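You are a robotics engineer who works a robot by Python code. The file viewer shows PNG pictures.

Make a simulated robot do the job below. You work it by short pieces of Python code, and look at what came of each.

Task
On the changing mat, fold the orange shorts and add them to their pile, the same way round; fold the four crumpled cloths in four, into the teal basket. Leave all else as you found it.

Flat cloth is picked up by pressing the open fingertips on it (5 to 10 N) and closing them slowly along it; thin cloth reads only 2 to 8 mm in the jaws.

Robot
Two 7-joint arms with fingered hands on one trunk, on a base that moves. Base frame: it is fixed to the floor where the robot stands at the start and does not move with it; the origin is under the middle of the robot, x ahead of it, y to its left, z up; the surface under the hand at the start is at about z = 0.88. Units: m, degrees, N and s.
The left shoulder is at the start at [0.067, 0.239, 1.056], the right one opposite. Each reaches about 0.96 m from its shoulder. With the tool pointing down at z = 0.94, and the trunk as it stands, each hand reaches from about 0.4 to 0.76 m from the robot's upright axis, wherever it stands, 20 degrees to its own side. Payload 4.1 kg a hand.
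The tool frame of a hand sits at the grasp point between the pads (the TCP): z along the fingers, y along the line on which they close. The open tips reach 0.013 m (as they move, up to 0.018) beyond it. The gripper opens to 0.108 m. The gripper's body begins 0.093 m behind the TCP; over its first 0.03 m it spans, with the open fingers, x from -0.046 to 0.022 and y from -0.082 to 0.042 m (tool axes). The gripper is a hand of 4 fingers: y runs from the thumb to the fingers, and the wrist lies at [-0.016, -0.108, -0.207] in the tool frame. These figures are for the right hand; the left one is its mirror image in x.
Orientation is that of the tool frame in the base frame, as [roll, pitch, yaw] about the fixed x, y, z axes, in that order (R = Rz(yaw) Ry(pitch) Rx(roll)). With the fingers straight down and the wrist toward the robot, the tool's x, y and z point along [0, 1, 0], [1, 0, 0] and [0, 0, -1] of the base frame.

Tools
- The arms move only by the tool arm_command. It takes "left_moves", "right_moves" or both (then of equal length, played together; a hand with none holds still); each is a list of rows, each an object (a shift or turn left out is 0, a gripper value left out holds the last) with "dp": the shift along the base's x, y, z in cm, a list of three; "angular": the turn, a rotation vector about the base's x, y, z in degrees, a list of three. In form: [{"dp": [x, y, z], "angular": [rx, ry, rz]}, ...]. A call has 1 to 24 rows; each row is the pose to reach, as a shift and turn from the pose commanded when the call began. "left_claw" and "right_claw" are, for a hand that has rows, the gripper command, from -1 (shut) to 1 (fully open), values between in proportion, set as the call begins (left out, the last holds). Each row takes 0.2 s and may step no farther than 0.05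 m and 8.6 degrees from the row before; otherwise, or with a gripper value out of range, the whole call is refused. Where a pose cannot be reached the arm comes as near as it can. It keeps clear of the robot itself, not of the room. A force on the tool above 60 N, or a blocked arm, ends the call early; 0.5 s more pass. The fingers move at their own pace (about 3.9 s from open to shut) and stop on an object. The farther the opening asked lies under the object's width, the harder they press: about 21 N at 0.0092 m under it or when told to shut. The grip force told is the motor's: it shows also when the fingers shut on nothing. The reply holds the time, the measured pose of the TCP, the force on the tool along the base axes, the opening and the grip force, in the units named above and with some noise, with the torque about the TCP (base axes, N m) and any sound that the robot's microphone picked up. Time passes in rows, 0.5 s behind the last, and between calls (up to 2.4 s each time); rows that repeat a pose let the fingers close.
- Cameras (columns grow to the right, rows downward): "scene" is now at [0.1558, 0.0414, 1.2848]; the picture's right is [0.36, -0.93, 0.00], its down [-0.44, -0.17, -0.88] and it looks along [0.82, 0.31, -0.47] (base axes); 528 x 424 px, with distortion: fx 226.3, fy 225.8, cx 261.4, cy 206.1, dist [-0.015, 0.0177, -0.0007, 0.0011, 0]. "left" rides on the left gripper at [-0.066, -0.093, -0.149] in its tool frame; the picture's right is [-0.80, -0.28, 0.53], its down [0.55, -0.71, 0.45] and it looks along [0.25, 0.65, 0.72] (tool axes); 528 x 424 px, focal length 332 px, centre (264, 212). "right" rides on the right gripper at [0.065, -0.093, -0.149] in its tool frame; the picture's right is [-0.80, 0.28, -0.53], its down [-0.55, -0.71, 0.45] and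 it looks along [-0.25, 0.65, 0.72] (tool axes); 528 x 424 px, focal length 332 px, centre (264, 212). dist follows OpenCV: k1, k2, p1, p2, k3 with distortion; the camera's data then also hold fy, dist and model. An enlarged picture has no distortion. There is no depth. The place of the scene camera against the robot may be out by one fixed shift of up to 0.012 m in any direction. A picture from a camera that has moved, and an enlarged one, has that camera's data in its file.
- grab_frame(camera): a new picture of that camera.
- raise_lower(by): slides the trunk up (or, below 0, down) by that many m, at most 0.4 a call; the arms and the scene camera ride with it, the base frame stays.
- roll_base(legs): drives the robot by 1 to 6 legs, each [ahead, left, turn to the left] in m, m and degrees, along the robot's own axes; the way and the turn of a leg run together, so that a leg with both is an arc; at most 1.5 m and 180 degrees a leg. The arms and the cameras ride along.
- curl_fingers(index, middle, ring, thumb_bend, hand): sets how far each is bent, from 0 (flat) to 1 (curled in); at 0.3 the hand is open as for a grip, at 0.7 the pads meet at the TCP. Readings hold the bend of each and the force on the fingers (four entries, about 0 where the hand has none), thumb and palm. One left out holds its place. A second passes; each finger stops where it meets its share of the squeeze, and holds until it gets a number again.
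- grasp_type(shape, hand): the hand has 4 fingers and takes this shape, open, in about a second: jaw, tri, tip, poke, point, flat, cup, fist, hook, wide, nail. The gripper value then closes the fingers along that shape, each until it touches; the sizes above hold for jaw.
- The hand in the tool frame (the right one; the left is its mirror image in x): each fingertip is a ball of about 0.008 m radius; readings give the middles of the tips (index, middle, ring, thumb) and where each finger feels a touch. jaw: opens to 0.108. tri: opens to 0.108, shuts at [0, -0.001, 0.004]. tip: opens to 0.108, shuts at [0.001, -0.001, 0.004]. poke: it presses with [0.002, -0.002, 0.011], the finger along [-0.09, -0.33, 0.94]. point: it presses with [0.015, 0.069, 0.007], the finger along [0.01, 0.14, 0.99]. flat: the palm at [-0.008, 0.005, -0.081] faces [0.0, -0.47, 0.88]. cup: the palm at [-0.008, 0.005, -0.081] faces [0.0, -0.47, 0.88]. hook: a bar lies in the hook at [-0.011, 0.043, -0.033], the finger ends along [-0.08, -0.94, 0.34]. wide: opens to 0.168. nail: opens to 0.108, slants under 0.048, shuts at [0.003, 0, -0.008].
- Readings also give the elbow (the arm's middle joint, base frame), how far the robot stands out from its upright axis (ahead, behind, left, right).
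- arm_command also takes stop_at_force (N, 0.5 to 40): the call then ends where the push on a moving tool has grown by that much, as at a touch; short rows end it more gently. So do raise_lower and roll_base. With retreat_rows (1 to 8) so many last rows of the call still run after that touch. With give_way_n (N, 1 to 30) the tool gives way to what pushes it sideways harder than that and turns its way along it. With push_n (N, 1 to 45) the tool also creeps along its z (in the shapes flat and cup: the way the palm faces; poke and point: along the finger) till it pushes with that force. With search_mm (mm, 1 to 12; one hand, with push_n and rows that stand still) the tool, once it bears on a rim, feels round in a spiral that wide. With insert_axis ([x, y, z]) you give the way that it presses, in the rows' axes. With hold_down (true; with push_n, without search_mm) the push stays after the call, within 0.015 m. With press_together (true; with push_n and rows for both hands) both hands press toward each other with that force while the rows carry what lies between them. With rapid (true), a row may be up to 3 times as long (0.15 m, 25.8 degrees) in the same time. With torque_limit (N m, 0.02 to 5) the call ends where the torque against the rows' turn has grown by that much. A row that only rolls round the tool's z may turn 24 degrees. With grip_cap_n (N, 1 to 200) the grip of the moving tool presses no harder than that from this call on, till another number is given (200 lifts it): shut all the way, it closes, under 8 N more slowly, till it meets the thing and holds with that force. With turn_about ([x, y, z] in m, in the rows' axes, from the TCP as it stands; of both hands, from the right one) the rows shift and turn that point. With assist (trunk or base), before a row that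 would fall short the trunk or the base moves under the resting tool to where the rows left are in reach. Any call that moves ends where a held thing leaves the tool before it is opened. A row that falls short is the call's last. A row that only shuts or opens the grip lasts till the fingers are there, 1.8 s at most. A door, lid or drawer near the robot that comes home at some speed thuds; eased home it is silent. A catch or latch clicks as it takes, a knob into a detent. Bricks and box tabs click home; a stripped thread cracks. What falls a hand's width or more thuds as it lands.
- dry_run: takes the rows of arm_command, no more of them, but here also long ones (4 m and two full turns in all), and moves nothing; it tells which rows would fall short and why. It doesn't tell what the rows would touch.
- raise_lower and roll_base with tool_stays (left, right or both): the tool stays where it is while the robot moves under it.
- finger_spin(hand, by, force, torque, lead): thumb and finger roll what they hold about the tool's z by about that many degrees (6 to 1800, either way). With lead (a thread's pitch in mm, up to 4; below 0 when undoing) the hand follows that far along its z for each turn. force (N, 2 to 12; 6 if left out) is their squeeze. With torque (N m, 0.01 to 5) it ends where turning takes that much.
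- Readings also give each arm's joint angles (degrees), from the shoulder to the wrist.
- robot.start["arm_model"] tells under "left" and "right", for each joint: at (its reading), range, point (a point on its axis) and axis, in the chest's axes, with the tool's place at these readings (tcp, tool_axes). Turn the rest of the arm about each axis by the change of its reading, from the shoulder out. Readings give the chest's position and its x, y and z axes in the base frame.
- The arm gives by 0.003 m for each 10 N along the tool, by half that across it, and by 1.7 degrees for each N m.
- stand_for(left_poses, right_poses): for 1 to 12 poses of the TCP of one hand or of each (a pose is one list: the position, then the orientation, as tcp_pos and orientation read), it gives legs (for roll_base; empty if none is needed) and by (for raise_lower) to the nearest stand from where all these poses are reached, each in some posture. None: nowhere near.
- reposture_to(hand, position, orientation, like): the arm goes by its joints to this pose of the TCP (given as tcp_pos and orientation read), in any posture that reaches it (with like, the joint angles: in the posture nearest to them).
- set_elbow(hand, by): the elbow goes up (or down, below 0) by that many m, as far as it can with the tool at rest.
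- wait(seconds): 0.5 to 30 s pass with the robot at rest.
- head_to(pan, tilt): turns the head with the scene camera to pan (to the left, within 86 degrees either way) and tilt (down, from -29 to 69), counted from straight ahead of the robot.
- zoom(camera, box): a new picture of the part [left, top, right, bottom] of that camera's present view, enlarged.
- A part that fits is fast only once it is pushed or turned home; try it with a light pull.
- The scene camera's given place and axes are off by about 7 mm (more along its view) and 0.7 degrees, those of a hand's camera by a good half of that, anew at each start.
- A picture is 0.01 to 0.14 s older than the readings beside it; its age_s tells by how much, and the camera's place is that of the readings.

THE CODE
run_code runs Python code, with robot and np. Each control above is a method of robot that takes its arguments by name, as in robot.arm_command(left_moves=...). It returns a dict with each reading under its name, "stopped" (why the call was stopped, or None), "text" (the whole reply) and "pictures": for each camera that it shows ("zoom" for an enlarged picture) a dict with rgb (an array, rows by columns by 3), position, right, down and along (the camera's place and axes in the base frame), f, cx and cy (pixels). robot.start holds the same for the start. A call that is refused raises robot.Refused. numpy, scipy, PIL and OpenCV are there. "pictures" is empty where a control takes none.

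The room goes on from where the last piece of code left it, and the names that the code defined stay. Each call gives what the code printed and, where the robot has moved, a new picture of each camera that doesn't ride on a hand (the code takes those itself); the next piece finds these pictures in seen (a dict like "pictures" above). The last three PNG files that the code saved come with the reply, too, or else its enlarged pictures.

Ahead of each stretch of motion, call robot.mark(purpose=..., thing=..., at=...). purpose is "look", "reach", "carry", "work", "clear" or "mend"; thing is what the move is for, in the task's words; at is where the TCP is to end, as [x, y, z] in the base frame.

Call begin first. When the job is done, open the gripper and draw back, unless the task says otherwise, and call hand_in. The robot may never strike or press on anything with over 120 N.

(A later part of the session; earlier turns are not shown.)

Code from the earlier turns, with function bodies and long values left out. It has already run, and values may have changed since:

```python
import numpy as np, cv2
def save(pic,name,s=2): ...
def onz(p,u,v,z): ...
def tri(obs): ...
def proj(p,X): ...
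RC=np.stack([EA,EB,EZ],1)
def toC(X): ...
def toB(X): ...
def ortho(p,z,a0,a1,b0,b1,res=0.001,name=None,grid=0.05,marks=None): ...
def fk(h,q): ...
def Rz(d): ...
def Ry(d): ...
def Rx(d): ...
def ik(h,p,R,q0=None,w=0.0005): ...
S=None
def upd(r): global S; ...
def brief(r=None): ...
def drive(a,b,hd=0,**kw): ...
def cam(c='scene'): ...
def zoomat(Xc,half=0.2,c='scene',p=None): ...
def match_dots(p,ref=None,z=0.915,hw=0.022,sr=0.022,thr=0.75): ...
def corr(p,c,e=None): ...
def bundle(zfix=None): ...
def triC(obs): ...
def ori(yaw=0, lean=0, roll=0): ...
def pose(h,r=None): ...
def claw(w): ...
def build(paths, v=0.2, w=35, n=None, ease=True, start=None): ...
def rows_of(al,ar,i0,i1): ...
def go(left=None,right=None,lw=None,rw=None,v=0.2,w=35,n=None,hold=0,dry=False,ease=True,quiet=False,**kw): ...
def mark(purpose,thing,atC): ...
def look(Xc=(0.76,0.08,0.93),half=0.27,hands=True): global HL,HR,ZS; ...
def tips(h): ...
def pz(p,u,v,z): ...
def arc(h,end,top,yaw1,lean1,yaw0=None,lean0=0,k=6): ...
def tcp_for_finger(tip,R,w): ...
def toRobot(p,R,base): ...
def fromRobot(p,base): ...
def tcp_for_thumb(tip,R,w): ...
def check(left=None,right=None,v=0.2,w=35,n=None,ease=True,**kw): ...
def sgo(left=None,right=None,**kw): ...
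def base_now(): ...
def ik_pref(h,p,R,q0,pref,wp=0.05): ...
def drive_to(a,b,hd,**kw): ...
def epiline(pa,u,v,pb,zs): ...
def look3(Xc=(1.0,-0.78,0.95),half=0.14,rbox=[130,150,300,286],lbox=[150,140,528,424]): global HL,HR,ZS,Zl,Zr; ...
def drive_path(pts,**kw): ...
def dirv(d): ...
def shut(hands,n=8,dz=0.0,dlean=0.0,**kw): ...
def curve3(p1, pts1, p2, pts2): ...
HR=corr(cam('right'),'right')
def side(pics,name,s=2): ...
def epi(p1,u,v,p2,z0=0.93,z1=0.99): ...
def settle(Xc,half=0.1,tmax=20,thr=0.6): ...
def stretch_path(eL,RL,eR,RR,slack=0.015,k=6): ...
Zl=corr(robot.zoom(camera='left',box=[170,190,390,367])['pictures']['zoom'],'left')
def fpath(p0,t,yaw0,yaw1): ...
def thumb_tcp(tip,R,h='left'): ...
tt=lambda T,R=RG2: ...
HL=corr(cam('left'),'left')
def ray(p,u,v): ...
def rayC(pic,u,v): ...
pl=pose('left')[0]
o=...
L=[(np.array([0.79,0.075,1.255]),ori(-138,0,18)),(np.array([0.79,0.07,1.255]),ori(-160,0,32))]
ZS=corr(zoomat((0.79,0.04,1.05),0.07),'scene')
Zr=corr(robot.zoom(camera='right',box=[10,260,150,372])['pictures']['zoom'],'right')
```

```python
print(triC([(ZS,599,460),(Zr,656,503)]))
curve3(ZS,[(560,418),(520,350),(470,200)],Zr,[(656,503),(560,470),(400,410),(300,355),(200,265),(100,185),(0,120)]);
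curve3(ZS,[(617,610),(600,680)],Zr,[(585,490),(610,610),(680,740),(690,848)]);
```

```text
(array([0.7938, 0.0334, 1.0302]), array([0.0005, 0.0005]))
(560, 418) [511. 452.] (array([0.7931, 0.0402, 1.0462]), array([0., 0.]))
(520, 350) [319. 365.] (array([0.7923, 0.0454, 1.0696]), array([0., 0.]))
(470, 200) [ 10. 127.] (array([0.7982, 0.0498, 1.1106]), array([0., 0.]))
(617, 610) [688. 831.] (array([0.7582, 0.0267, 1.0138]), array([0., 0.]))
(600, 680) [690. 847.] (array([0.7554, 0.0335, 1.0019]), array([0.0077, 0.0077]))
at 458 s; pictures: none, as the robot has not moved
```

```python
pl,Rl=pose('left')
az=50;RR=ori(az-90,0,70)
pre=np.array([0.803,0.043,1.03])-RR[:,2]*0.075+RR[:,1]*0.006
mark('reach','green cloth: second corner',pre)
sgo(left=[(pl+[0,0,-0.012],Rl),(pl+[0,0,-0.021],Rl)],right=[((pose('right')[0]+pre)/2+[0,0,0.005],ori(-30,0,66)),(pre,RR)],v=0.08)
def look2(Xc,half=0.07,box=[130,230,330,390]):
    global ZS,Zr
    ZS=corr(zoomat(Xc,half),'scene');save(ZS,'a.png')
    Zr=corr(robot.zoom(camera='right',box=box)['pictures']['zoom'],'right');save(Zr,'b.png')
settle((0.79,0.05,1.05),0.04,tmax=2)
look2((0.79,0.04,1.03),box=[80,230,300,407])
```

```text
L C=[0.7904 0.0708 1.2335] rpy=[  31.9    0.3 -159.8] F=[-1.3  1.7 -0.2] w=0.0000 g=21.0 ff=[0.0, 0.1, 0.0, 0.0, 0.0, 0.0] q=[  88   62  -72   82  147  -91 -129]
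R C=[ 0.7619 -0.015   1.0552] rpy=[ 69.9   0.2 -39.6] F=[-2.7  1.1  1.8] w=0.0255 g=0.0 ff=[0.0, 0.1, 0.0, 0.1, 0.0, 0.0] q=[ 31  13 -66 104 -36 -72 150]
base C=[ 0.1619 -0.1271] hd=0.3 chest z=1.334 out=[0.76, 0.29, 0.54, 0.34] t=461.8
2.57 1.47 0.09 t 464.2
at 464 s; pictures: scene, a.png, b.png
```

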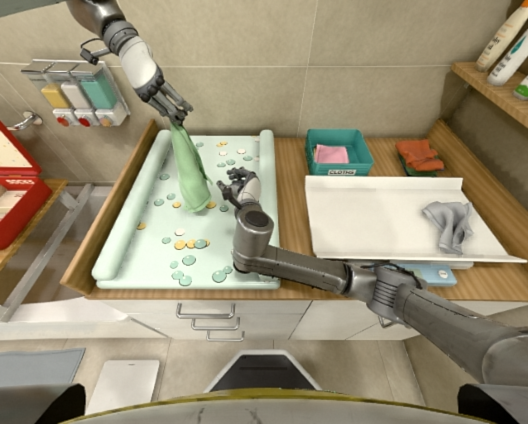

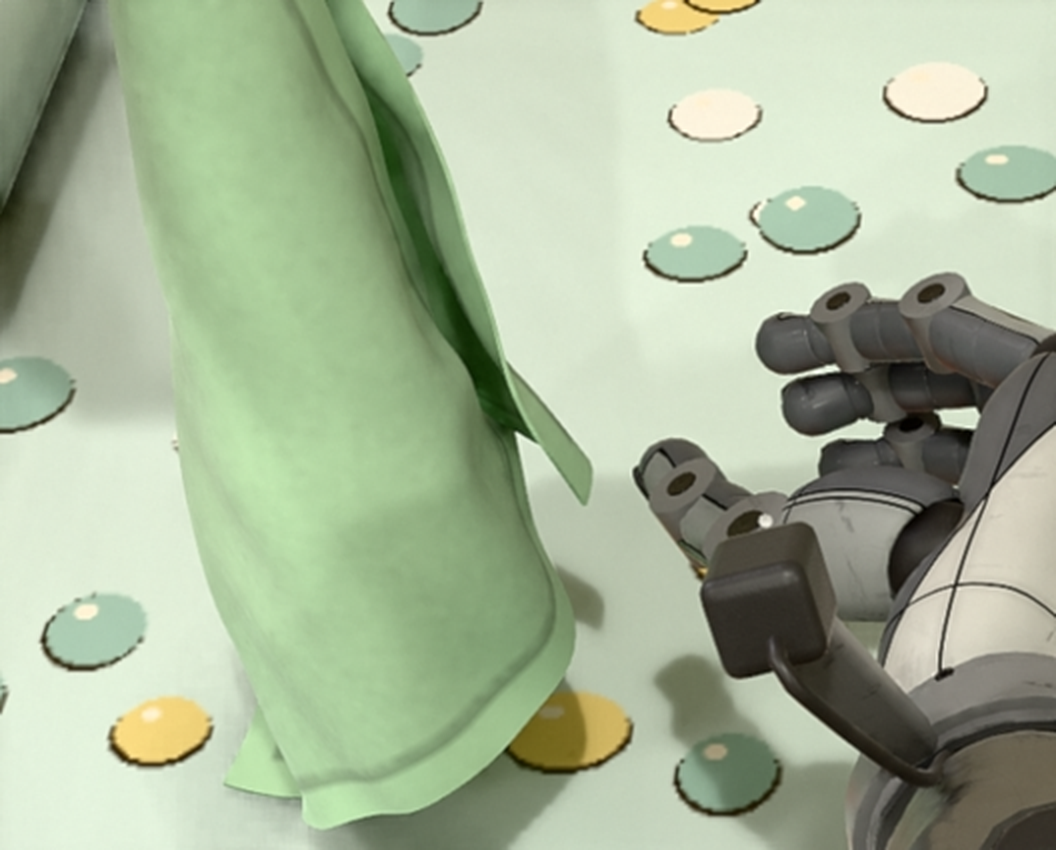

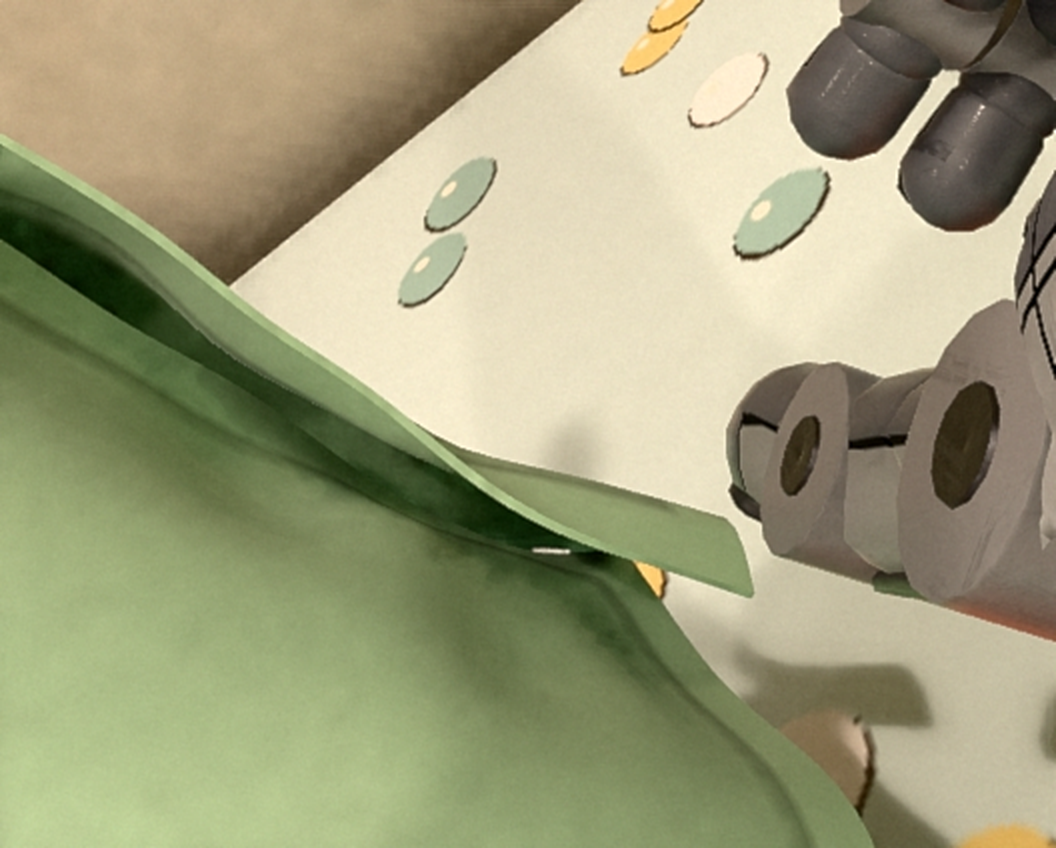

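```python
cA=triC([(ZS,585,506),(Zr,753,597)]);print(cA)
print('low edge',triC([(ZS,593,470),(Zr,735,525)]))
EA=curve3(ZS,[(560,473),(530,432),(505,365),(470,240)],Zr,[(753,597),(640,562),(540,525),(440,445),(340,365),(230,287),(100,200),(0,135)])
FB=curve3(ZS,[(575,640),(560,570),(530,510),(522,450)],Zr,[(620,545),(665,600),(720,680),(800,750),(875,848)])
print(tips('right').round(4))
for nm,X in zip('IMRT',tips('right')):
    print(nm,(proj(Zr,toB(X))[0]*2).round(),(proj(ZS,toB(X))[0]*2).round())
print(np.linalg.norm(cA[0]-pose('left')[0]),toC(Zr['position']))
```

```text
(array([0.7804, 0.0355, 1.0059]), array([0.0007, 0.0007]))
low edge (array([0.7947, 0.0355, 1.005 ]), array([0.0004, 0.0004]))
(560, 473) [660. 568.] (array([0.7733, 0.037 , 1.0265]), array([0., 0.]))
(530, 432) [571. 537.] (array([0.778 , 0.0434, 1.0364]), array([0., 0.]))
(505, 365) [457. 458.] (array([0.7833, 0.047 , 1.0541]), array([0., 0.]))
(470, 240) [239. 294.] (array([0.7878, 0.0489, 1.0902]), array([0., 0.]))
(575, 640) [866. 836.] (array([0.7473, 0.0355, 0.9926]), array([0., 0.]))
(560, 570) [772. 725.] (array([0.7635, 0.0402, 1.0011]), array([0., 0.]))
(530, 510) [695. 644.] (array([0.7933, 0.0542, 0.9916]), array([0., 0.]))
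(522, 450) [634. 562.] (array([0.8067, 0.0566, 1.0006]), array([0., 0.]))
[[ 0.782  -0.0229  1.0611]
 [ 0.7787 -0.0279  1.0443]
 [ 0.7714 -0.0353  1.0287]
 [ 0.7462  0.0011  1.0535]]
I [844.  98.] [786. 349.]
M [955. 165.] [813. 408.]
R [1082.  231.] [847. 473.]
T [799. 439.] [675. 477.]
0.230538346337971 [ 0.6143 -0.0477  1.1717]
at 464 s; pictures: none, as the robot has not moved
```

```python
RR=ori(38-90,0,70)
tr_=lambda T,R: np.array(T)-R@np.array(S['right_fingertips'][3])
mark('reach','green cloth: second corner',tr_([0.793,0.051,1.025],RR))
sgo(right=[(tr_([0.752,0.028,1.042],ori(-48,0,70)),ori(-48,0,70)),(tr_([0.769,0.0445,1.033],RR),RR)],v=0.04)
look2((0.79,0.04,1.03),box=[150,230,330,375])
print(tips('right').round(4))
```

```text
L C=[0.7903 0.0703 1.2341] rpy=[  31.9    0.3 -159.9] F=[-1.1  1.6 -0.4] w=0.0000 g=21.1 ff=[0.0, 0.0, 0.0, 0.0, 0.0, 0.0] q=[  88   62  -72   82  147  -91 -129]
R C=[0.7808 0.0249 1.0355] rpy=[ 70.   -0.3 -52.2] F=[-3.   0.7  2.4] w=0.0255 g=0.0 ff=[0.0, 0.0, 0.0, 0.0, 0.0, 0.1] q=[ 32   1 -66  88 -43 -81 157]
base C=[ 0.1619 -0.1271] hd=0.3 chest z=1.334 out=[0.76, 0.29, 0.54, 0.3] t=466.3
[[0.7987 0.0127 1.0416]
 [0.7945 0.0084 1.0248]
 [0.7859 0.0027 1.0092]
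 [0.7691 0.0439 1.0336]]
at 467 s; pictures: scene, a.png, b.png
```

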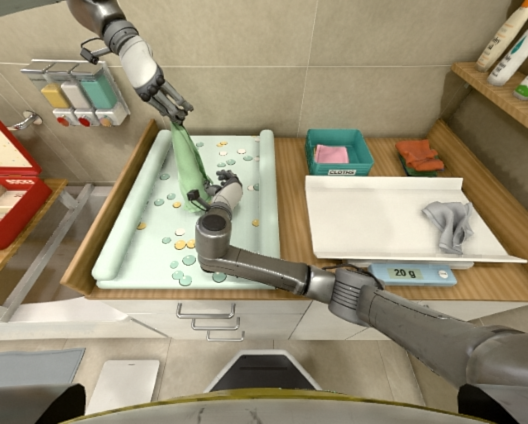

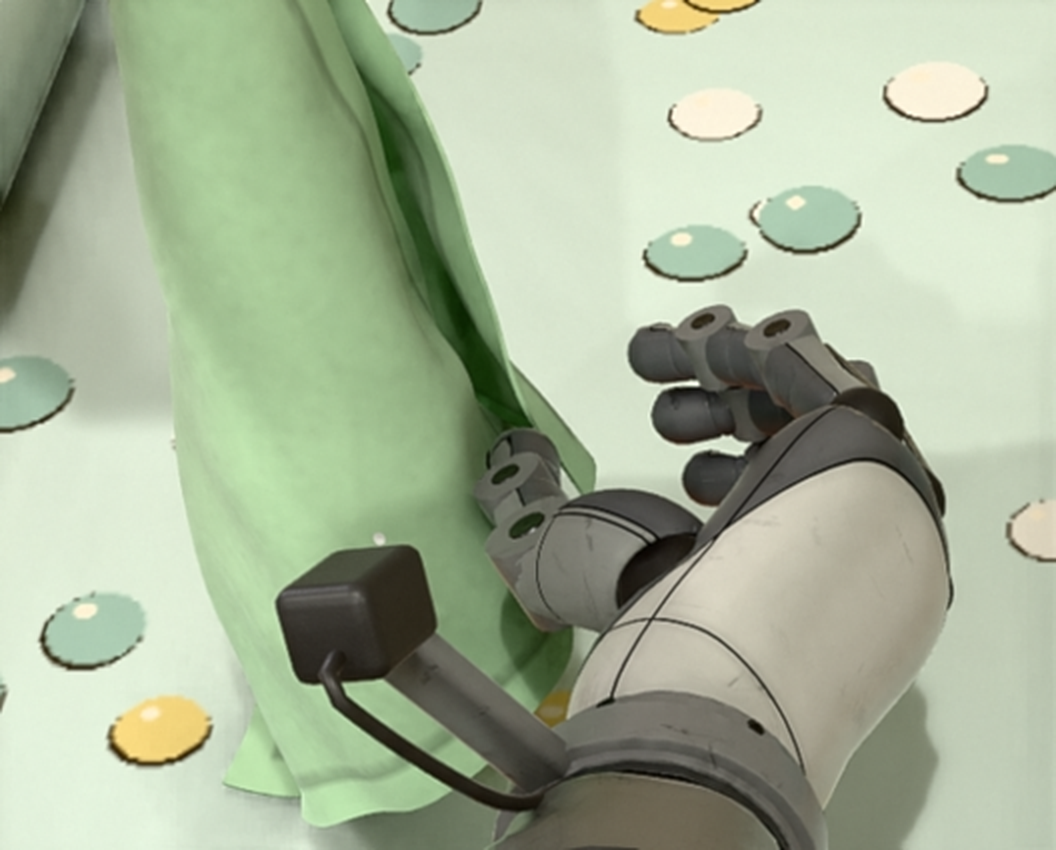

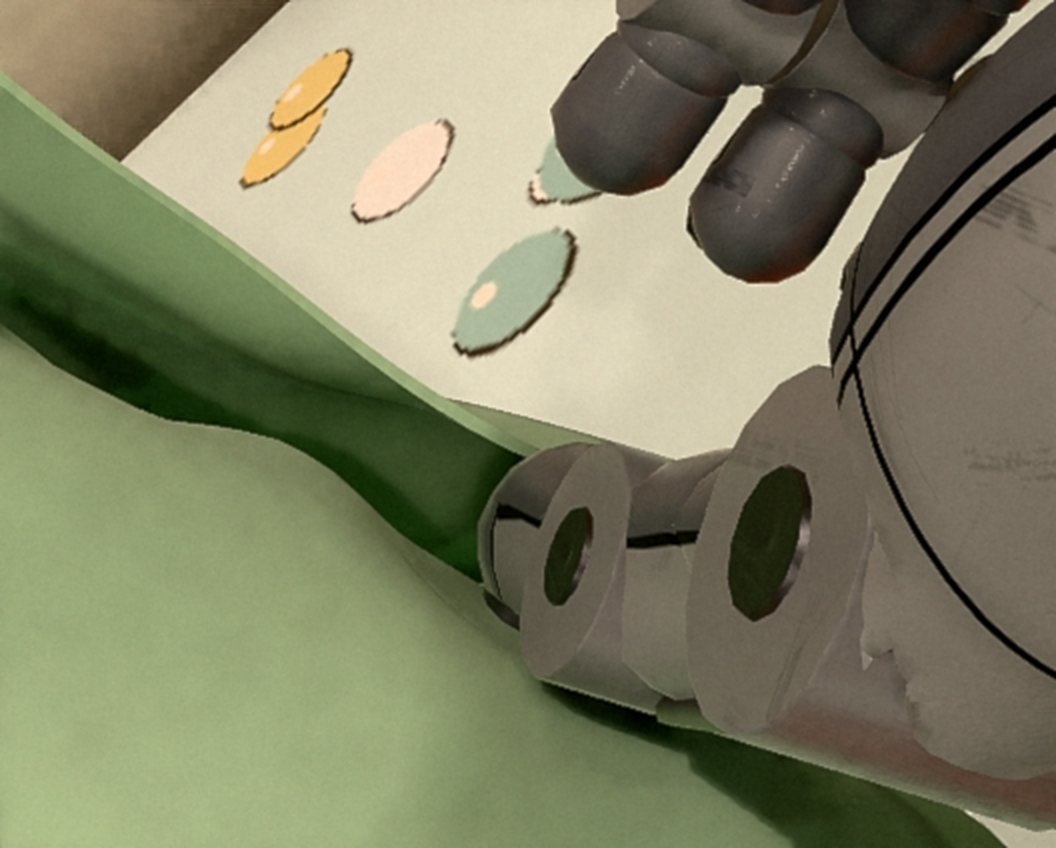

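```python
p,R=pose('right');off=p-tips('right')[3]
sgo(right=[(np.array(T)+off,R) for T in [(0.775,0.0505,1.0325),(0.785,0.054,1.029),(0.794,0.0535,1.025)]],v=0.025)
look2((0.79,0.04,1.03),box=[150,230,330,375])
print(tips('right').round(4))
```

```text
L C=[0.7902 0.0704 1.2343] rpy=[  31.9    0.3 -159.8] F=[-1.   1.3 -0.6] w=0.0000 g=20.9 ff=[0.1, 0.0, 0.0, 0.0, 0.0, 0.1] q=[  88   62  -72   82  147  -91 -129]
R C=[0.8063 0.0346 1.0267] rpy=[ 70.   -0.3 -52.2] F=[-2.9  0.1  3.6] w=0.0255 g=0.1 ff=[0.0, 0.1, 0.0, 0.0, 0.1, 0.0] q=[ 35   0 -65  82 -42 -78 160]
base C=[ 0.1619 -0.1271] hd=0.3 chest z=1.334 out=[0.76, 0.29, 0.54, 0.31] t=468.6
[[0.8241 0.0224 1.0328]
 [0.82   0.0181 1.016 ]
 [0.8113 0.0124 1.0004]
 [0.7945 0.0536 1.0248]]
at 469 s; pictures: scene, a.png, b.png
```

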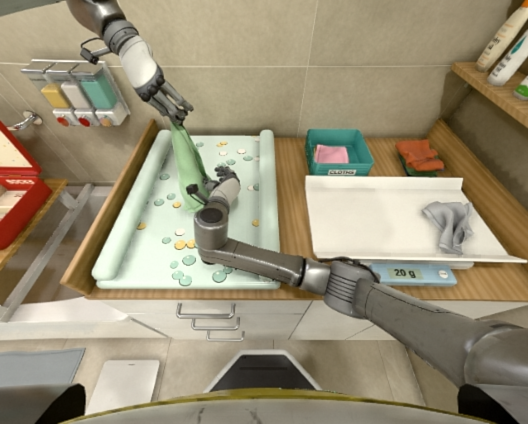

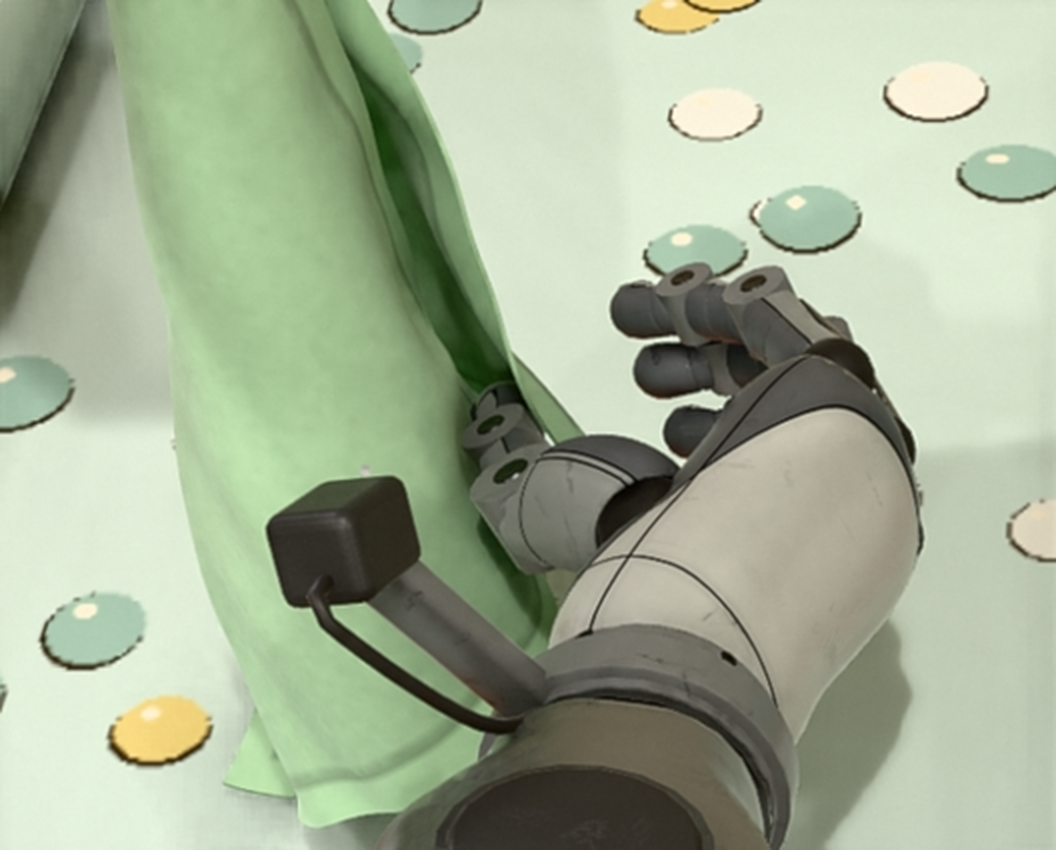

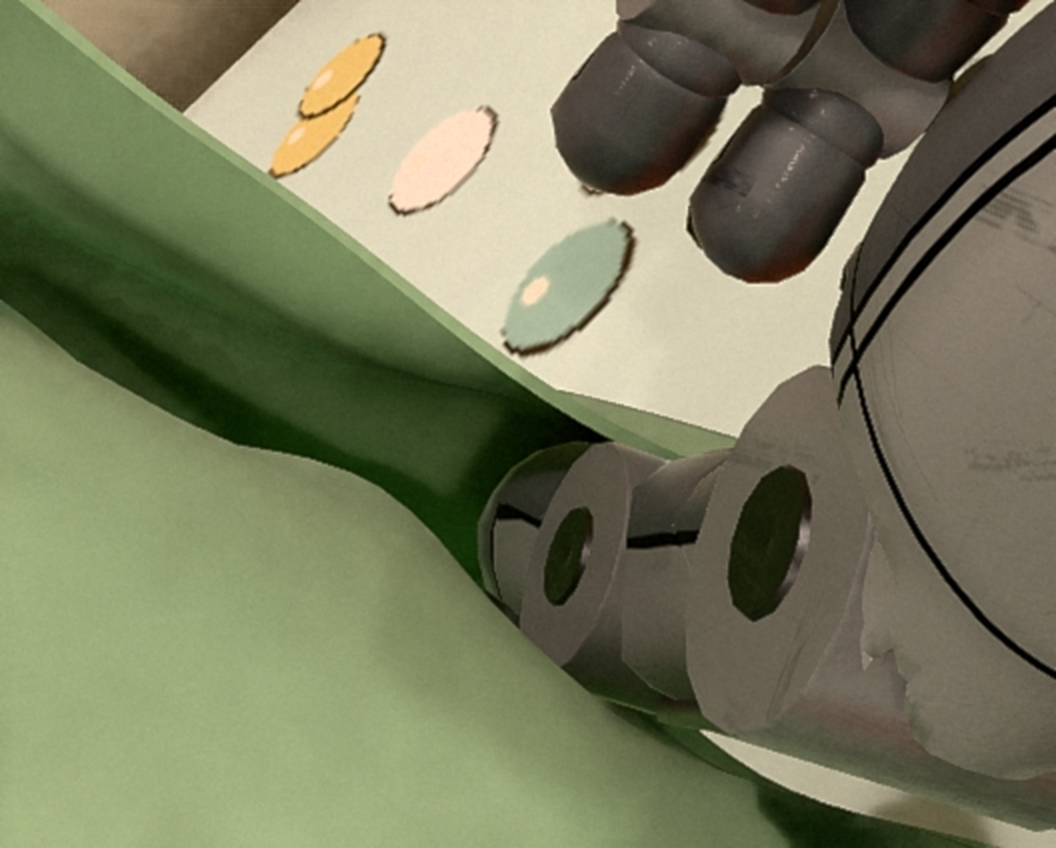

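```python
curve3(ZS,[(545,430),(515,365)],Zr,[(700,460),(620,430),(540,390),(400,275),(270,175),(180,110)]);
p,R=pose('right')
d=np.array([-0.005,0.002,0])
rows=[{'dp':[float(x) for x in RC@d*100*min(1,(i+1)/5)]} for i in range(8)]
mark('work','green cloth: take the second corner',p+d)
upd(robot.arm_command(right_moves=rows,right_claw=-1));brief()
look2((0.79,0.04,1.03),box=[170,210,350,355])
print(tips('right').round(4),np.linalg.norm(pose('right')[0]-pose('left')[0]))
```

```text
(545, 430) [677. 451.] (array([0.7817, 0.0408, 1.0333]), array([0., 0.]))
(515, 365) [485. 345.] (array([0.7859, 0.0455, 1.0516]), array([0., 0.]))
L C=[0.7903 0.0704 1.2342] rpy=[  31.9    0.3 -159.8] F=[-1.   1.5 -0.8] w=0.0000 g=21.1 ff=[0.0, 0.1, 0.0, 0.0, 0.1, 0.0] q=[  88   62  -72   82  147  -91 -129]
R C=[0.8013 0.0366 1.0264] rpy=[ 70.   -0.3 -52.2] F=[-2.2  0.4  3.7] w=0.0000 g=20.7 ff=[0.0, 0.0, 0.0, 0.1, 0.0, 0.0] q=[ 35  -1 -66  82 -42 -78 159]
base C=[ 0.1619 -0.1271] hd=0.3 chest z=1.334 out=[0.76, 0.29, 0.54, 0.31] t=470.7
[[0.8092 0.0389 1.0321]
 [0.8029 0.037  1.0174]
 [0.7936 0.0308 0.9999]
 [0.8005 0.0445 1.0265]] 0.2108102701483018
at 472 s; pictures: scene, a.png, b.png
```

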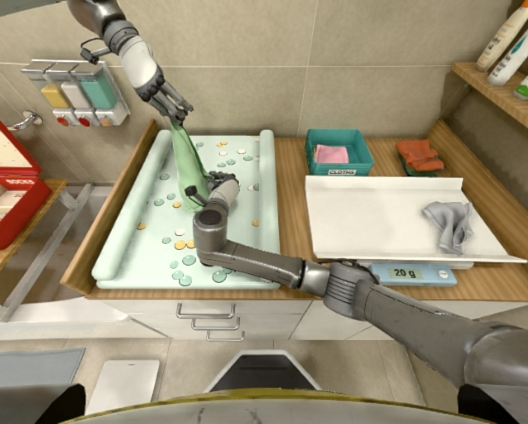

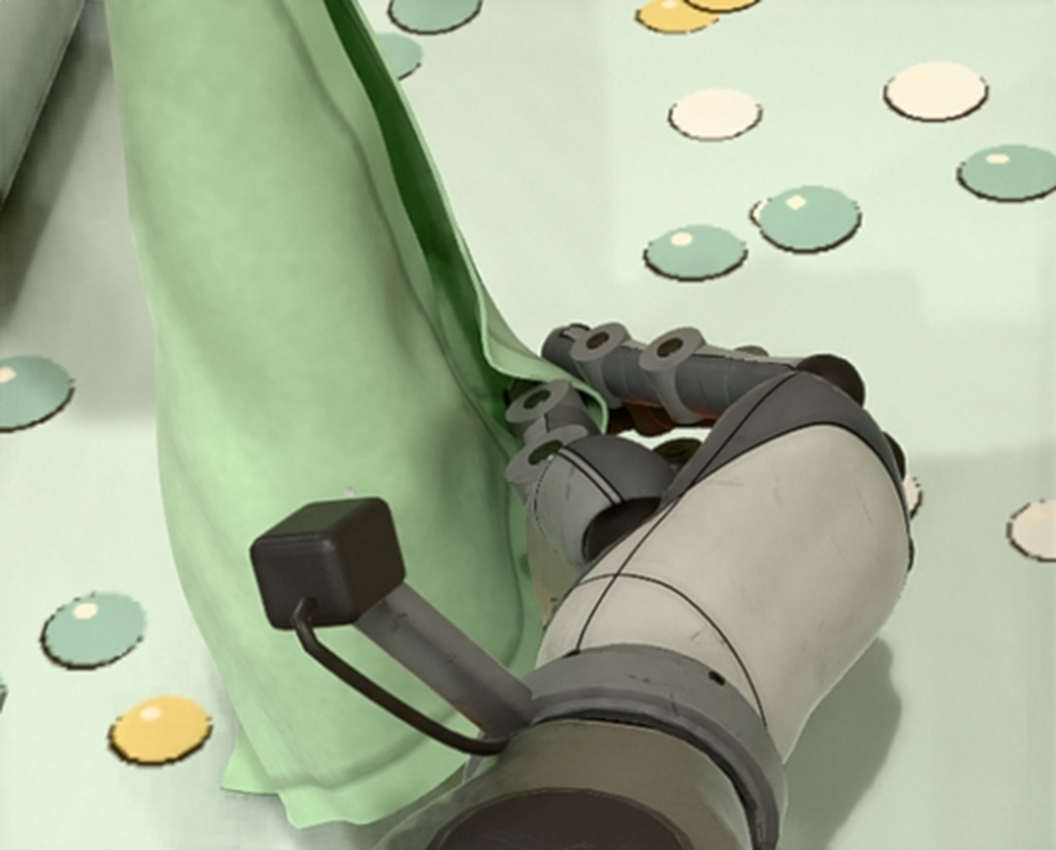

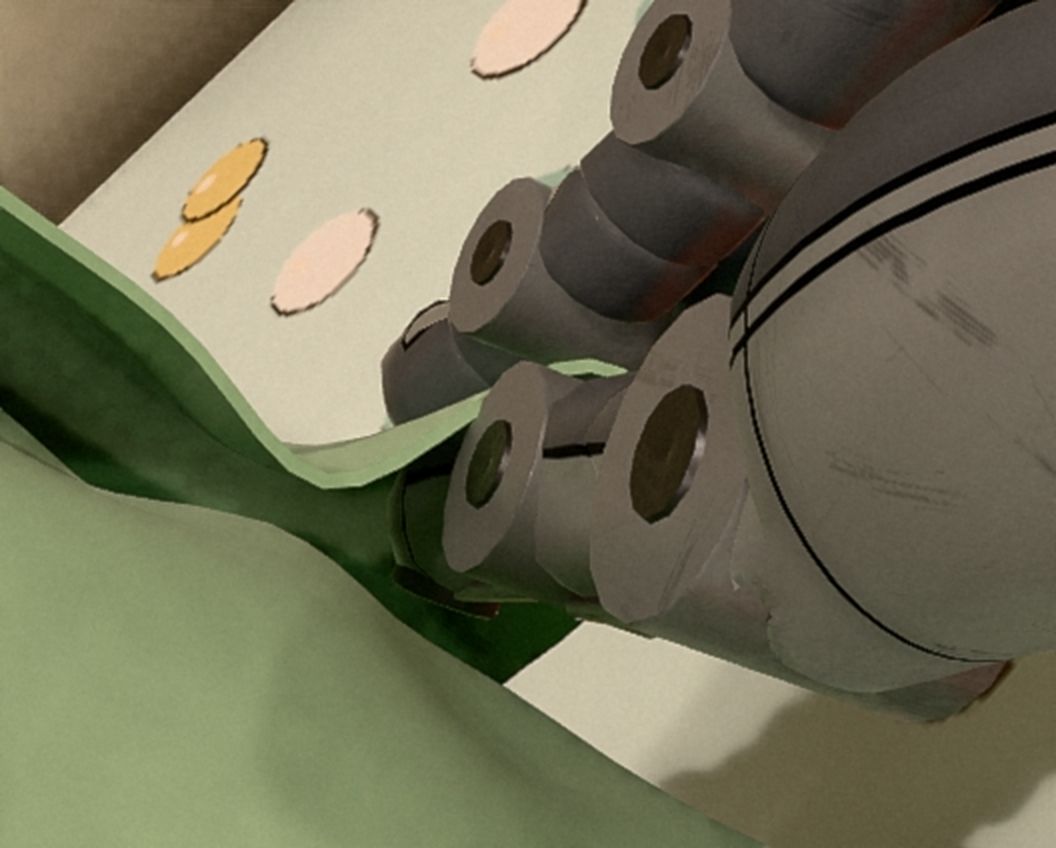

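```python
L,R_=stretch_path([0.79,0.122,1.125],ori(-155,0,25),np.array([0.785,-0.04,1.235]),ori(0,0,-22),slack=0.015,k=6)
for (a,_),(b_,_) in zip(L,R_): print(a.round(3),b_.round(3),round(np.linalg.norm(a-b_),3))
print(check(L,R_,v=0.12))
```

```text
hold distance 0.211 -> 0.196
[0.79  0.099 1.226] [0.799 0.004 1.051] 0.198
[0.789 0.12  1.212] [ 0.797 -0.022  1.082] 0.192
[0.789 0.134 1.192] [ 0.794 -0.039  1.118] 0.188
[0.789 0.138 1.17 ] [ 0.791 -0.048  1.157] 0.187
[0.79  0.134 1.147] [ 0.788 -0.048  1.196] 0.188
[0.79  0.122 1.125] [ 0.785 -0.04   1.235] 0.196
True
at 472 s; pictures: scene
```

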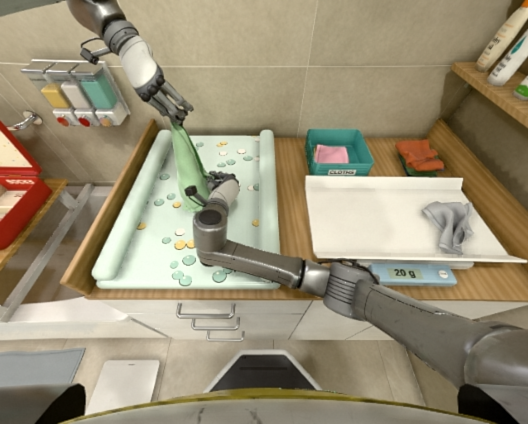

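```python
mark('work','green cloth: spread the edge',R_[-1][0])
go(left=L,right=R_,v=0.12)
look((0.78,0.05,1.08),0.22)
```

```text
L C=[0.7901 0.1201 1.1256] rpy=[  24.9    0.  -155.3] F=[-0.8 -2.5  2.9] w=0.0000 g=20.4 ff=[0.0, 0.0, 0.0, 0.1, 0.0, 0.0] q=[  82   62  -77   82  140  -87 -131]
R C=[ 0.7847 -0.039   1.2351] rpy=[-22.2   0.3  -0.1] F=[-1.   3.  -2.6] w=0.0000 g=21.5 ff=[0.1, 0.1, 0.0, 0.0, 0.0, 0.0] q=[  93   16  -69   96   55 -115   81]
base C=[ 0.1619 -0.1271] hd=0.3 chest z=1.334 out=[0.76, 0.29, 0.56, 0.3] t=475.2
at 476 s; pictures: scene, a.png, b.png, c.png
```

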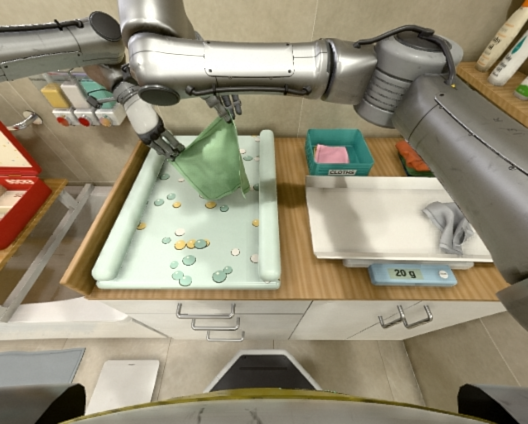

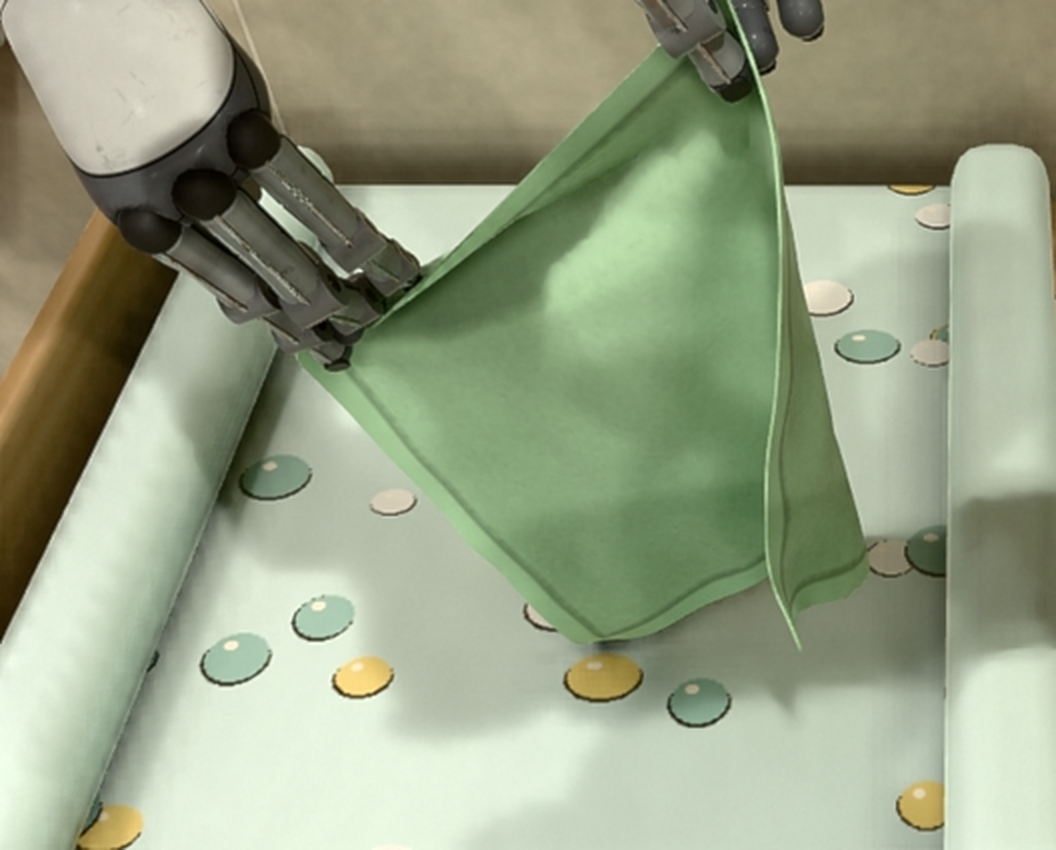

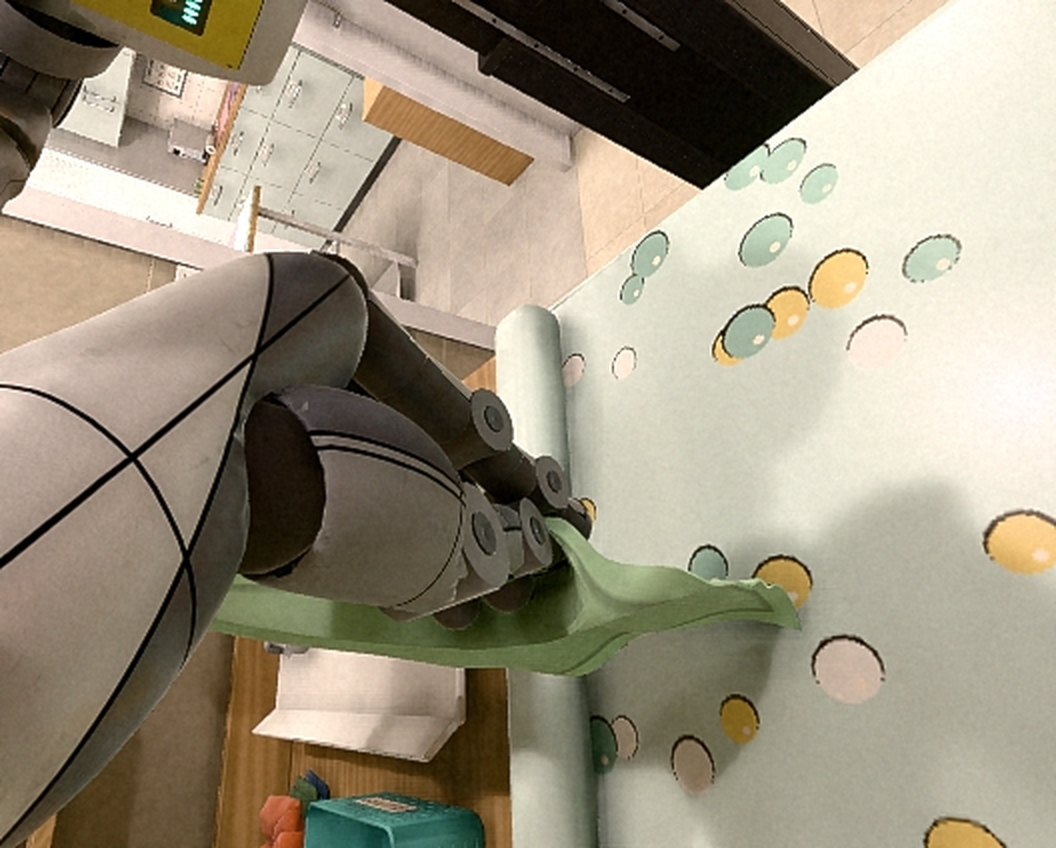

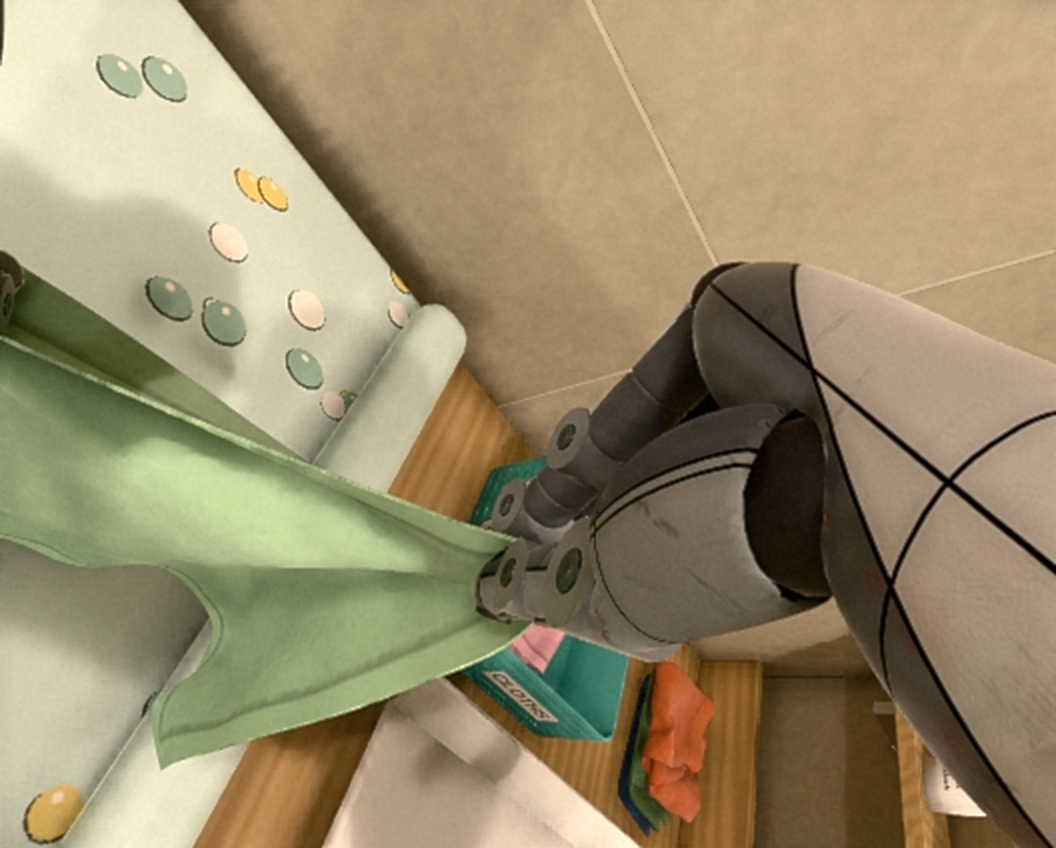

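```python
pl,Rl=pose('left');pr,Rr=pose('right')
L=[(pl+[0,0.004,0.004],Rl),(pl+[0,0.03,0.02],Rl)]
mark('mend','green cloth: take the corner anew',(0.68,0.13,1.08))
go(left=L,right=[(pr+[0,0.001,0.003],ori(0,0,-25)),(pr+[0,0.003,0.01],ori(0,0,-32))],lw=0.024,n=7)
L=[(np.array([0.775,0.2,1.14]),ori(-115,0,12)),(np.array([0.735,0.215,1.125]),ori(-50,5,-15)),(np.array([0.695,0.18,1.10]),ori(5,5,-45)),(np.array([0.675,0.14,1.08]),ori(40,0,-66))]
R_=[(np.array([0.785,-0.035,1.252]),ori(0,0,-40))]+[(np.array([0.785,-0.035,1.25]),ori(0,0,-45))]*3
print(check(L,R_,w=40))
look((0.78,0.02,1.08),0.22)
```

```text
L C=[0.7899 0.1517 1.1451] rpy=[  24.8    0.  -155.2] F=[-1.1  1.1  0.4] w=0.0231 g=0.0 ff=[0.1, 0.0, 0.1, 0.0, 0.0, 0.1] q=[  83   65  -77   80  142  -90 -133]
R C=[ 0.7851 -0.0369  1.2451] rpy=[-31.5  -0.3   0.1] F=[-0.9  0.4  0.6] w=0.0000 g=21.2 ff=[0.0, 0.0, 0.0, 0.1, 0.0, 0.0] q=[ 105   16  -82   92   67 -110   82]
base C=[ 0.1619 -0.1271] hd=0.3 chest z=1.333 out=[0.76, 0.29, 0.57, 0.31] t=478.3
DRY 28 rows: left hand would fall short: row 22, 23, 24 (row 22: the arm would meet the other arm; short by 0.008 m and 139.0 degrees; another posture of the arm reaches the last pose; with assist the robot looks for a place from which the rows are in reach)
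False
at 479 s; pictures: scene, a.png, b.png, c.png
```

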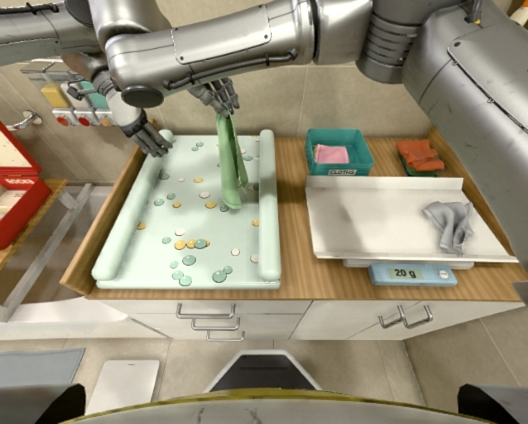

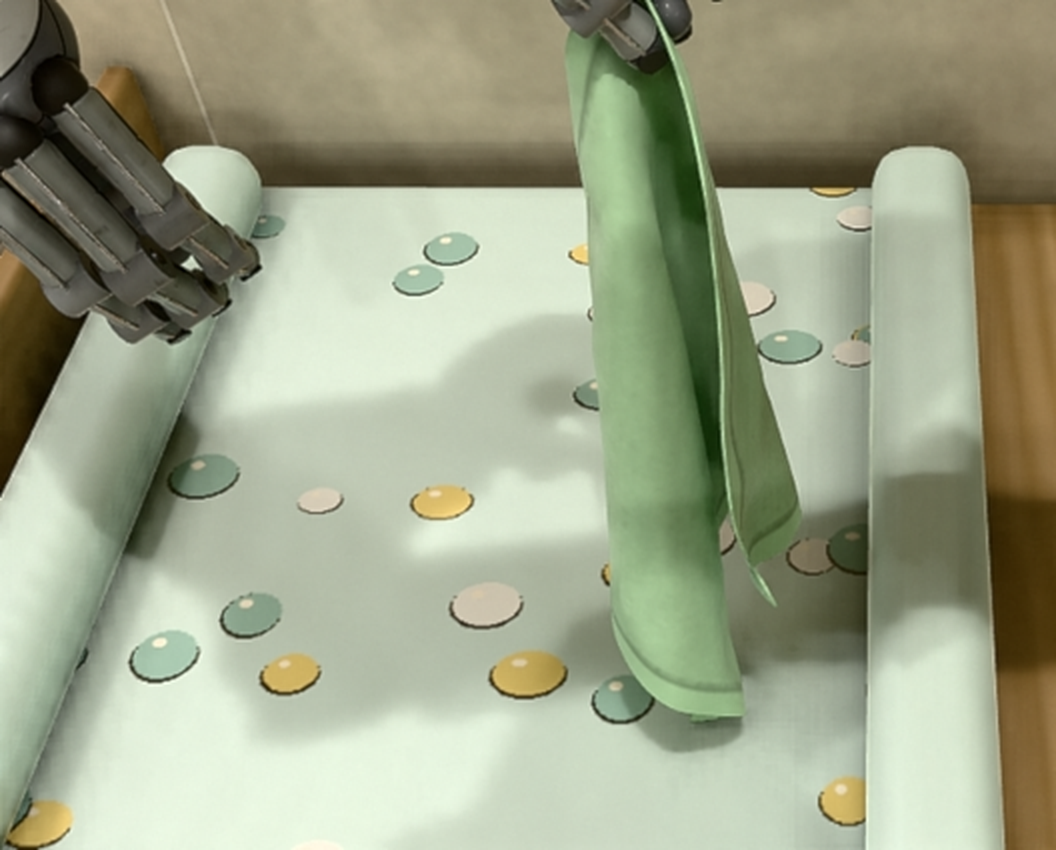

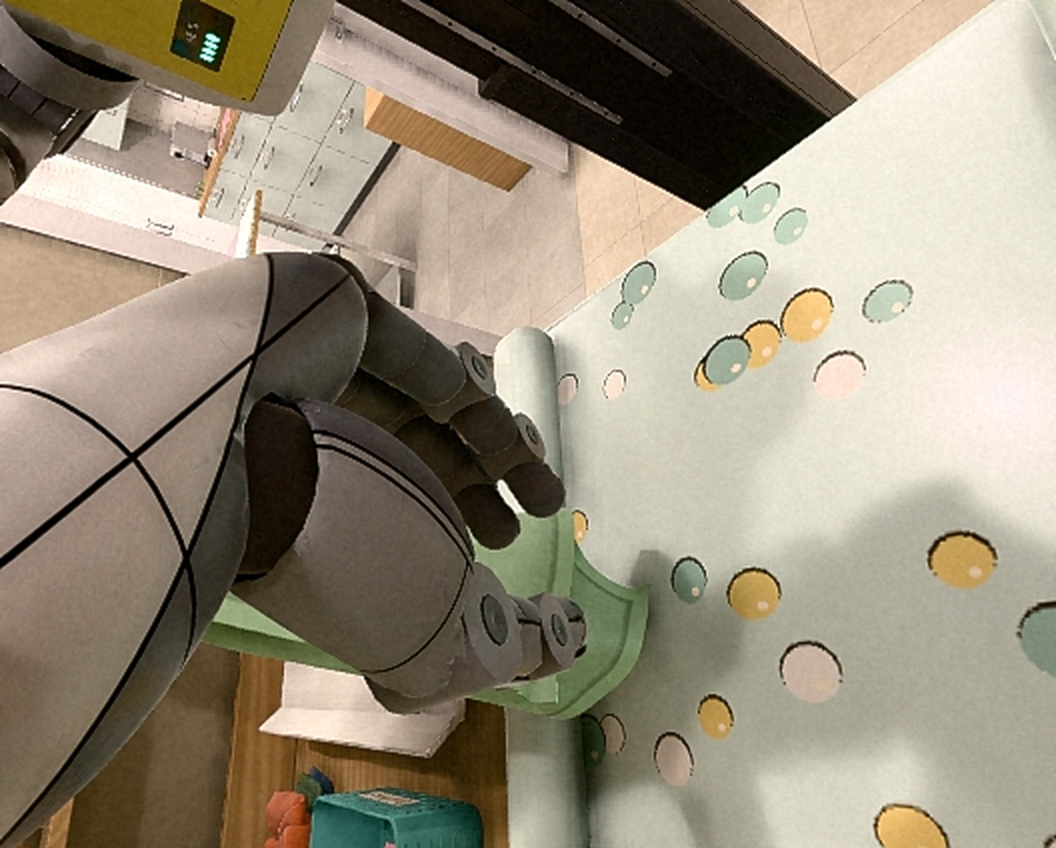

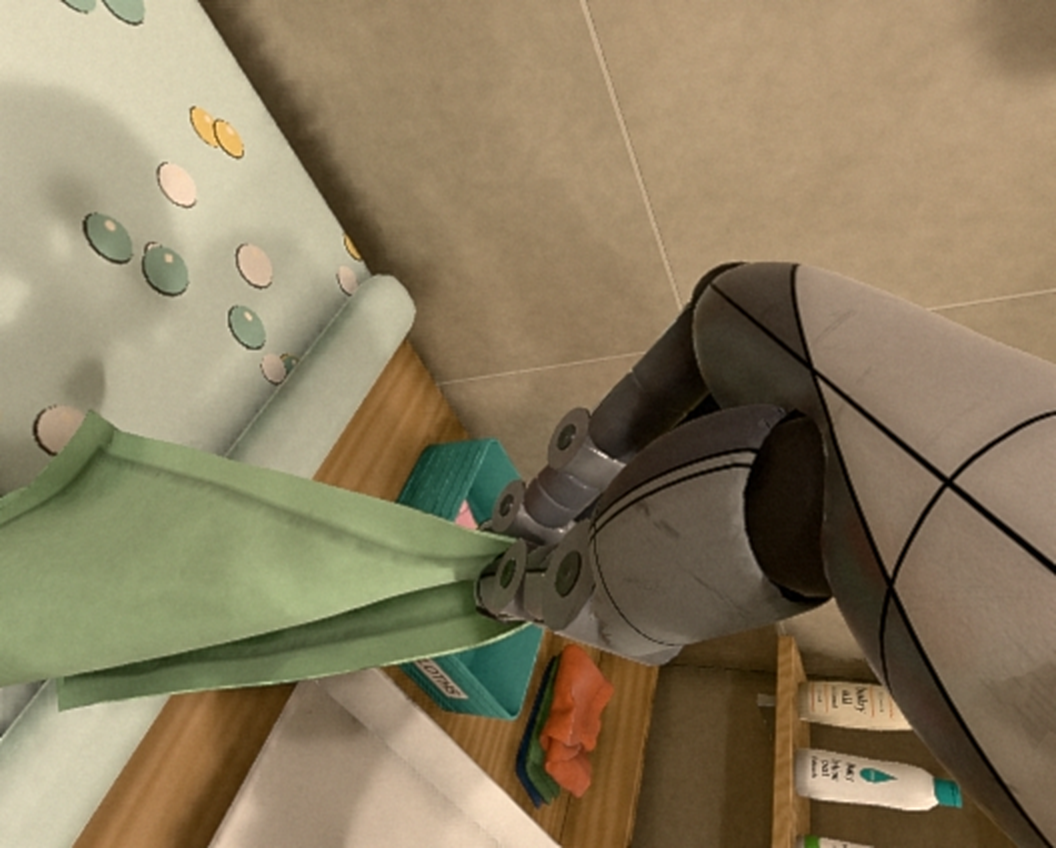

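```python
print(triC([(HR,92,410),(HL,557,700)]))
L=[(np.array([0.785,0.2,1.14]),ori(-115,0,12)),(np.array([0.775,0.205,1.12]),ori(-65,3,-15)),(np.array([0.77,0.17,1.09]),ori(-20,3,-45)),(np.array([0.77,0.125,1.065]),ori(10,0,-66))]
R_=[(np.array([0.785,-0.035,1.248]),ori(y,0,-35)) for y in (22,45,68,88)]
print(check(L,R_,w=35))
print(check(L,None,w=35),check(None,R_,w=35))
```

```text
(array([0.8337, 0.0106, 1.0321]), array([0.003, 0.003]))
True
True True
at 482 s; pictures: scene
```

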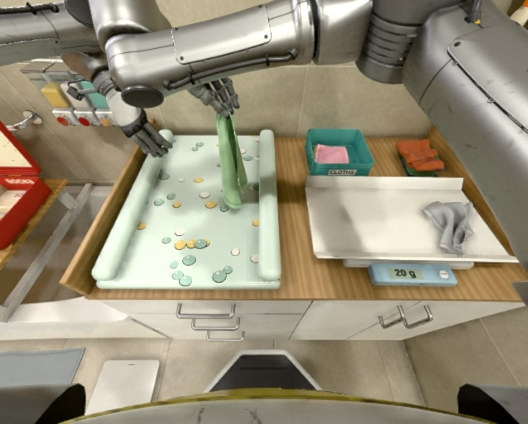

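```python
L=[(np.array([0.785,0.2,1.14]),ori(-115,0,12)),(np.array([0.77,0.205,1.12]),ori(-65,3,-15)),(np.array([0.75,0.17,1.09]),ori(-20,3,-45)),(np.array([0.735,0.10,1.068]),ori(12,0,-66))]
R_=[(np.array([0.787,-0.035,z]),ori(y,0,-35)) for y,z in ((28,1.248),(56,1.248),(80,1.245),(85,1.236))]
mark('mend','green cloth: take the corner anew',L[-1][0])
sgo(left=L,right=R_,w=35)
def lookL(Xc,half=0.07,box=[200,200,420,377]):
    global ZS,Zl
    ZS=corr(zoomat(Xc,half),'scene');save(ZS,'a.png')
    Zl=corr(robot.zoom(camera='left',box=box)['pictures']['zoom'],'left');save(Zl,'b.png')
lookL((0.76,0.02,1.05),0.12,box=[220,170,528,418])
HR=corr(cam('right'),'right');save(HR,'c.png')
```

```text
L C=[0.7351 0.1    1.0674] rpy=[-66.1   0.2  12.1] F=[-0.8  1.4 -0.4] w=0.0230 g=0.1 ff=[0.0, 0.0, 0.0, 0.0, 0.0, 0.0] q=[ 53  84 -79 125 148  18   8]
R C=[ 0.7871 -0.0351  1.2356] rpy=[-35.    0.2  85. ] F=[-2.1  0.8  0.6] w=0.0000 g=20.6 ff=[0.0, 0.0, 0.0, 0.0, 0.0, 0.1] q=[ 99  43 -88 118  51 -46  21]
base C=[ 0.1619 -0.1271] hd=0.3 chest z=1.336 out=[0.66, 0.29, 0.67, 0.41] t=489.2
at 490 s; pictures: scene, a.png, b.png, c.png
```

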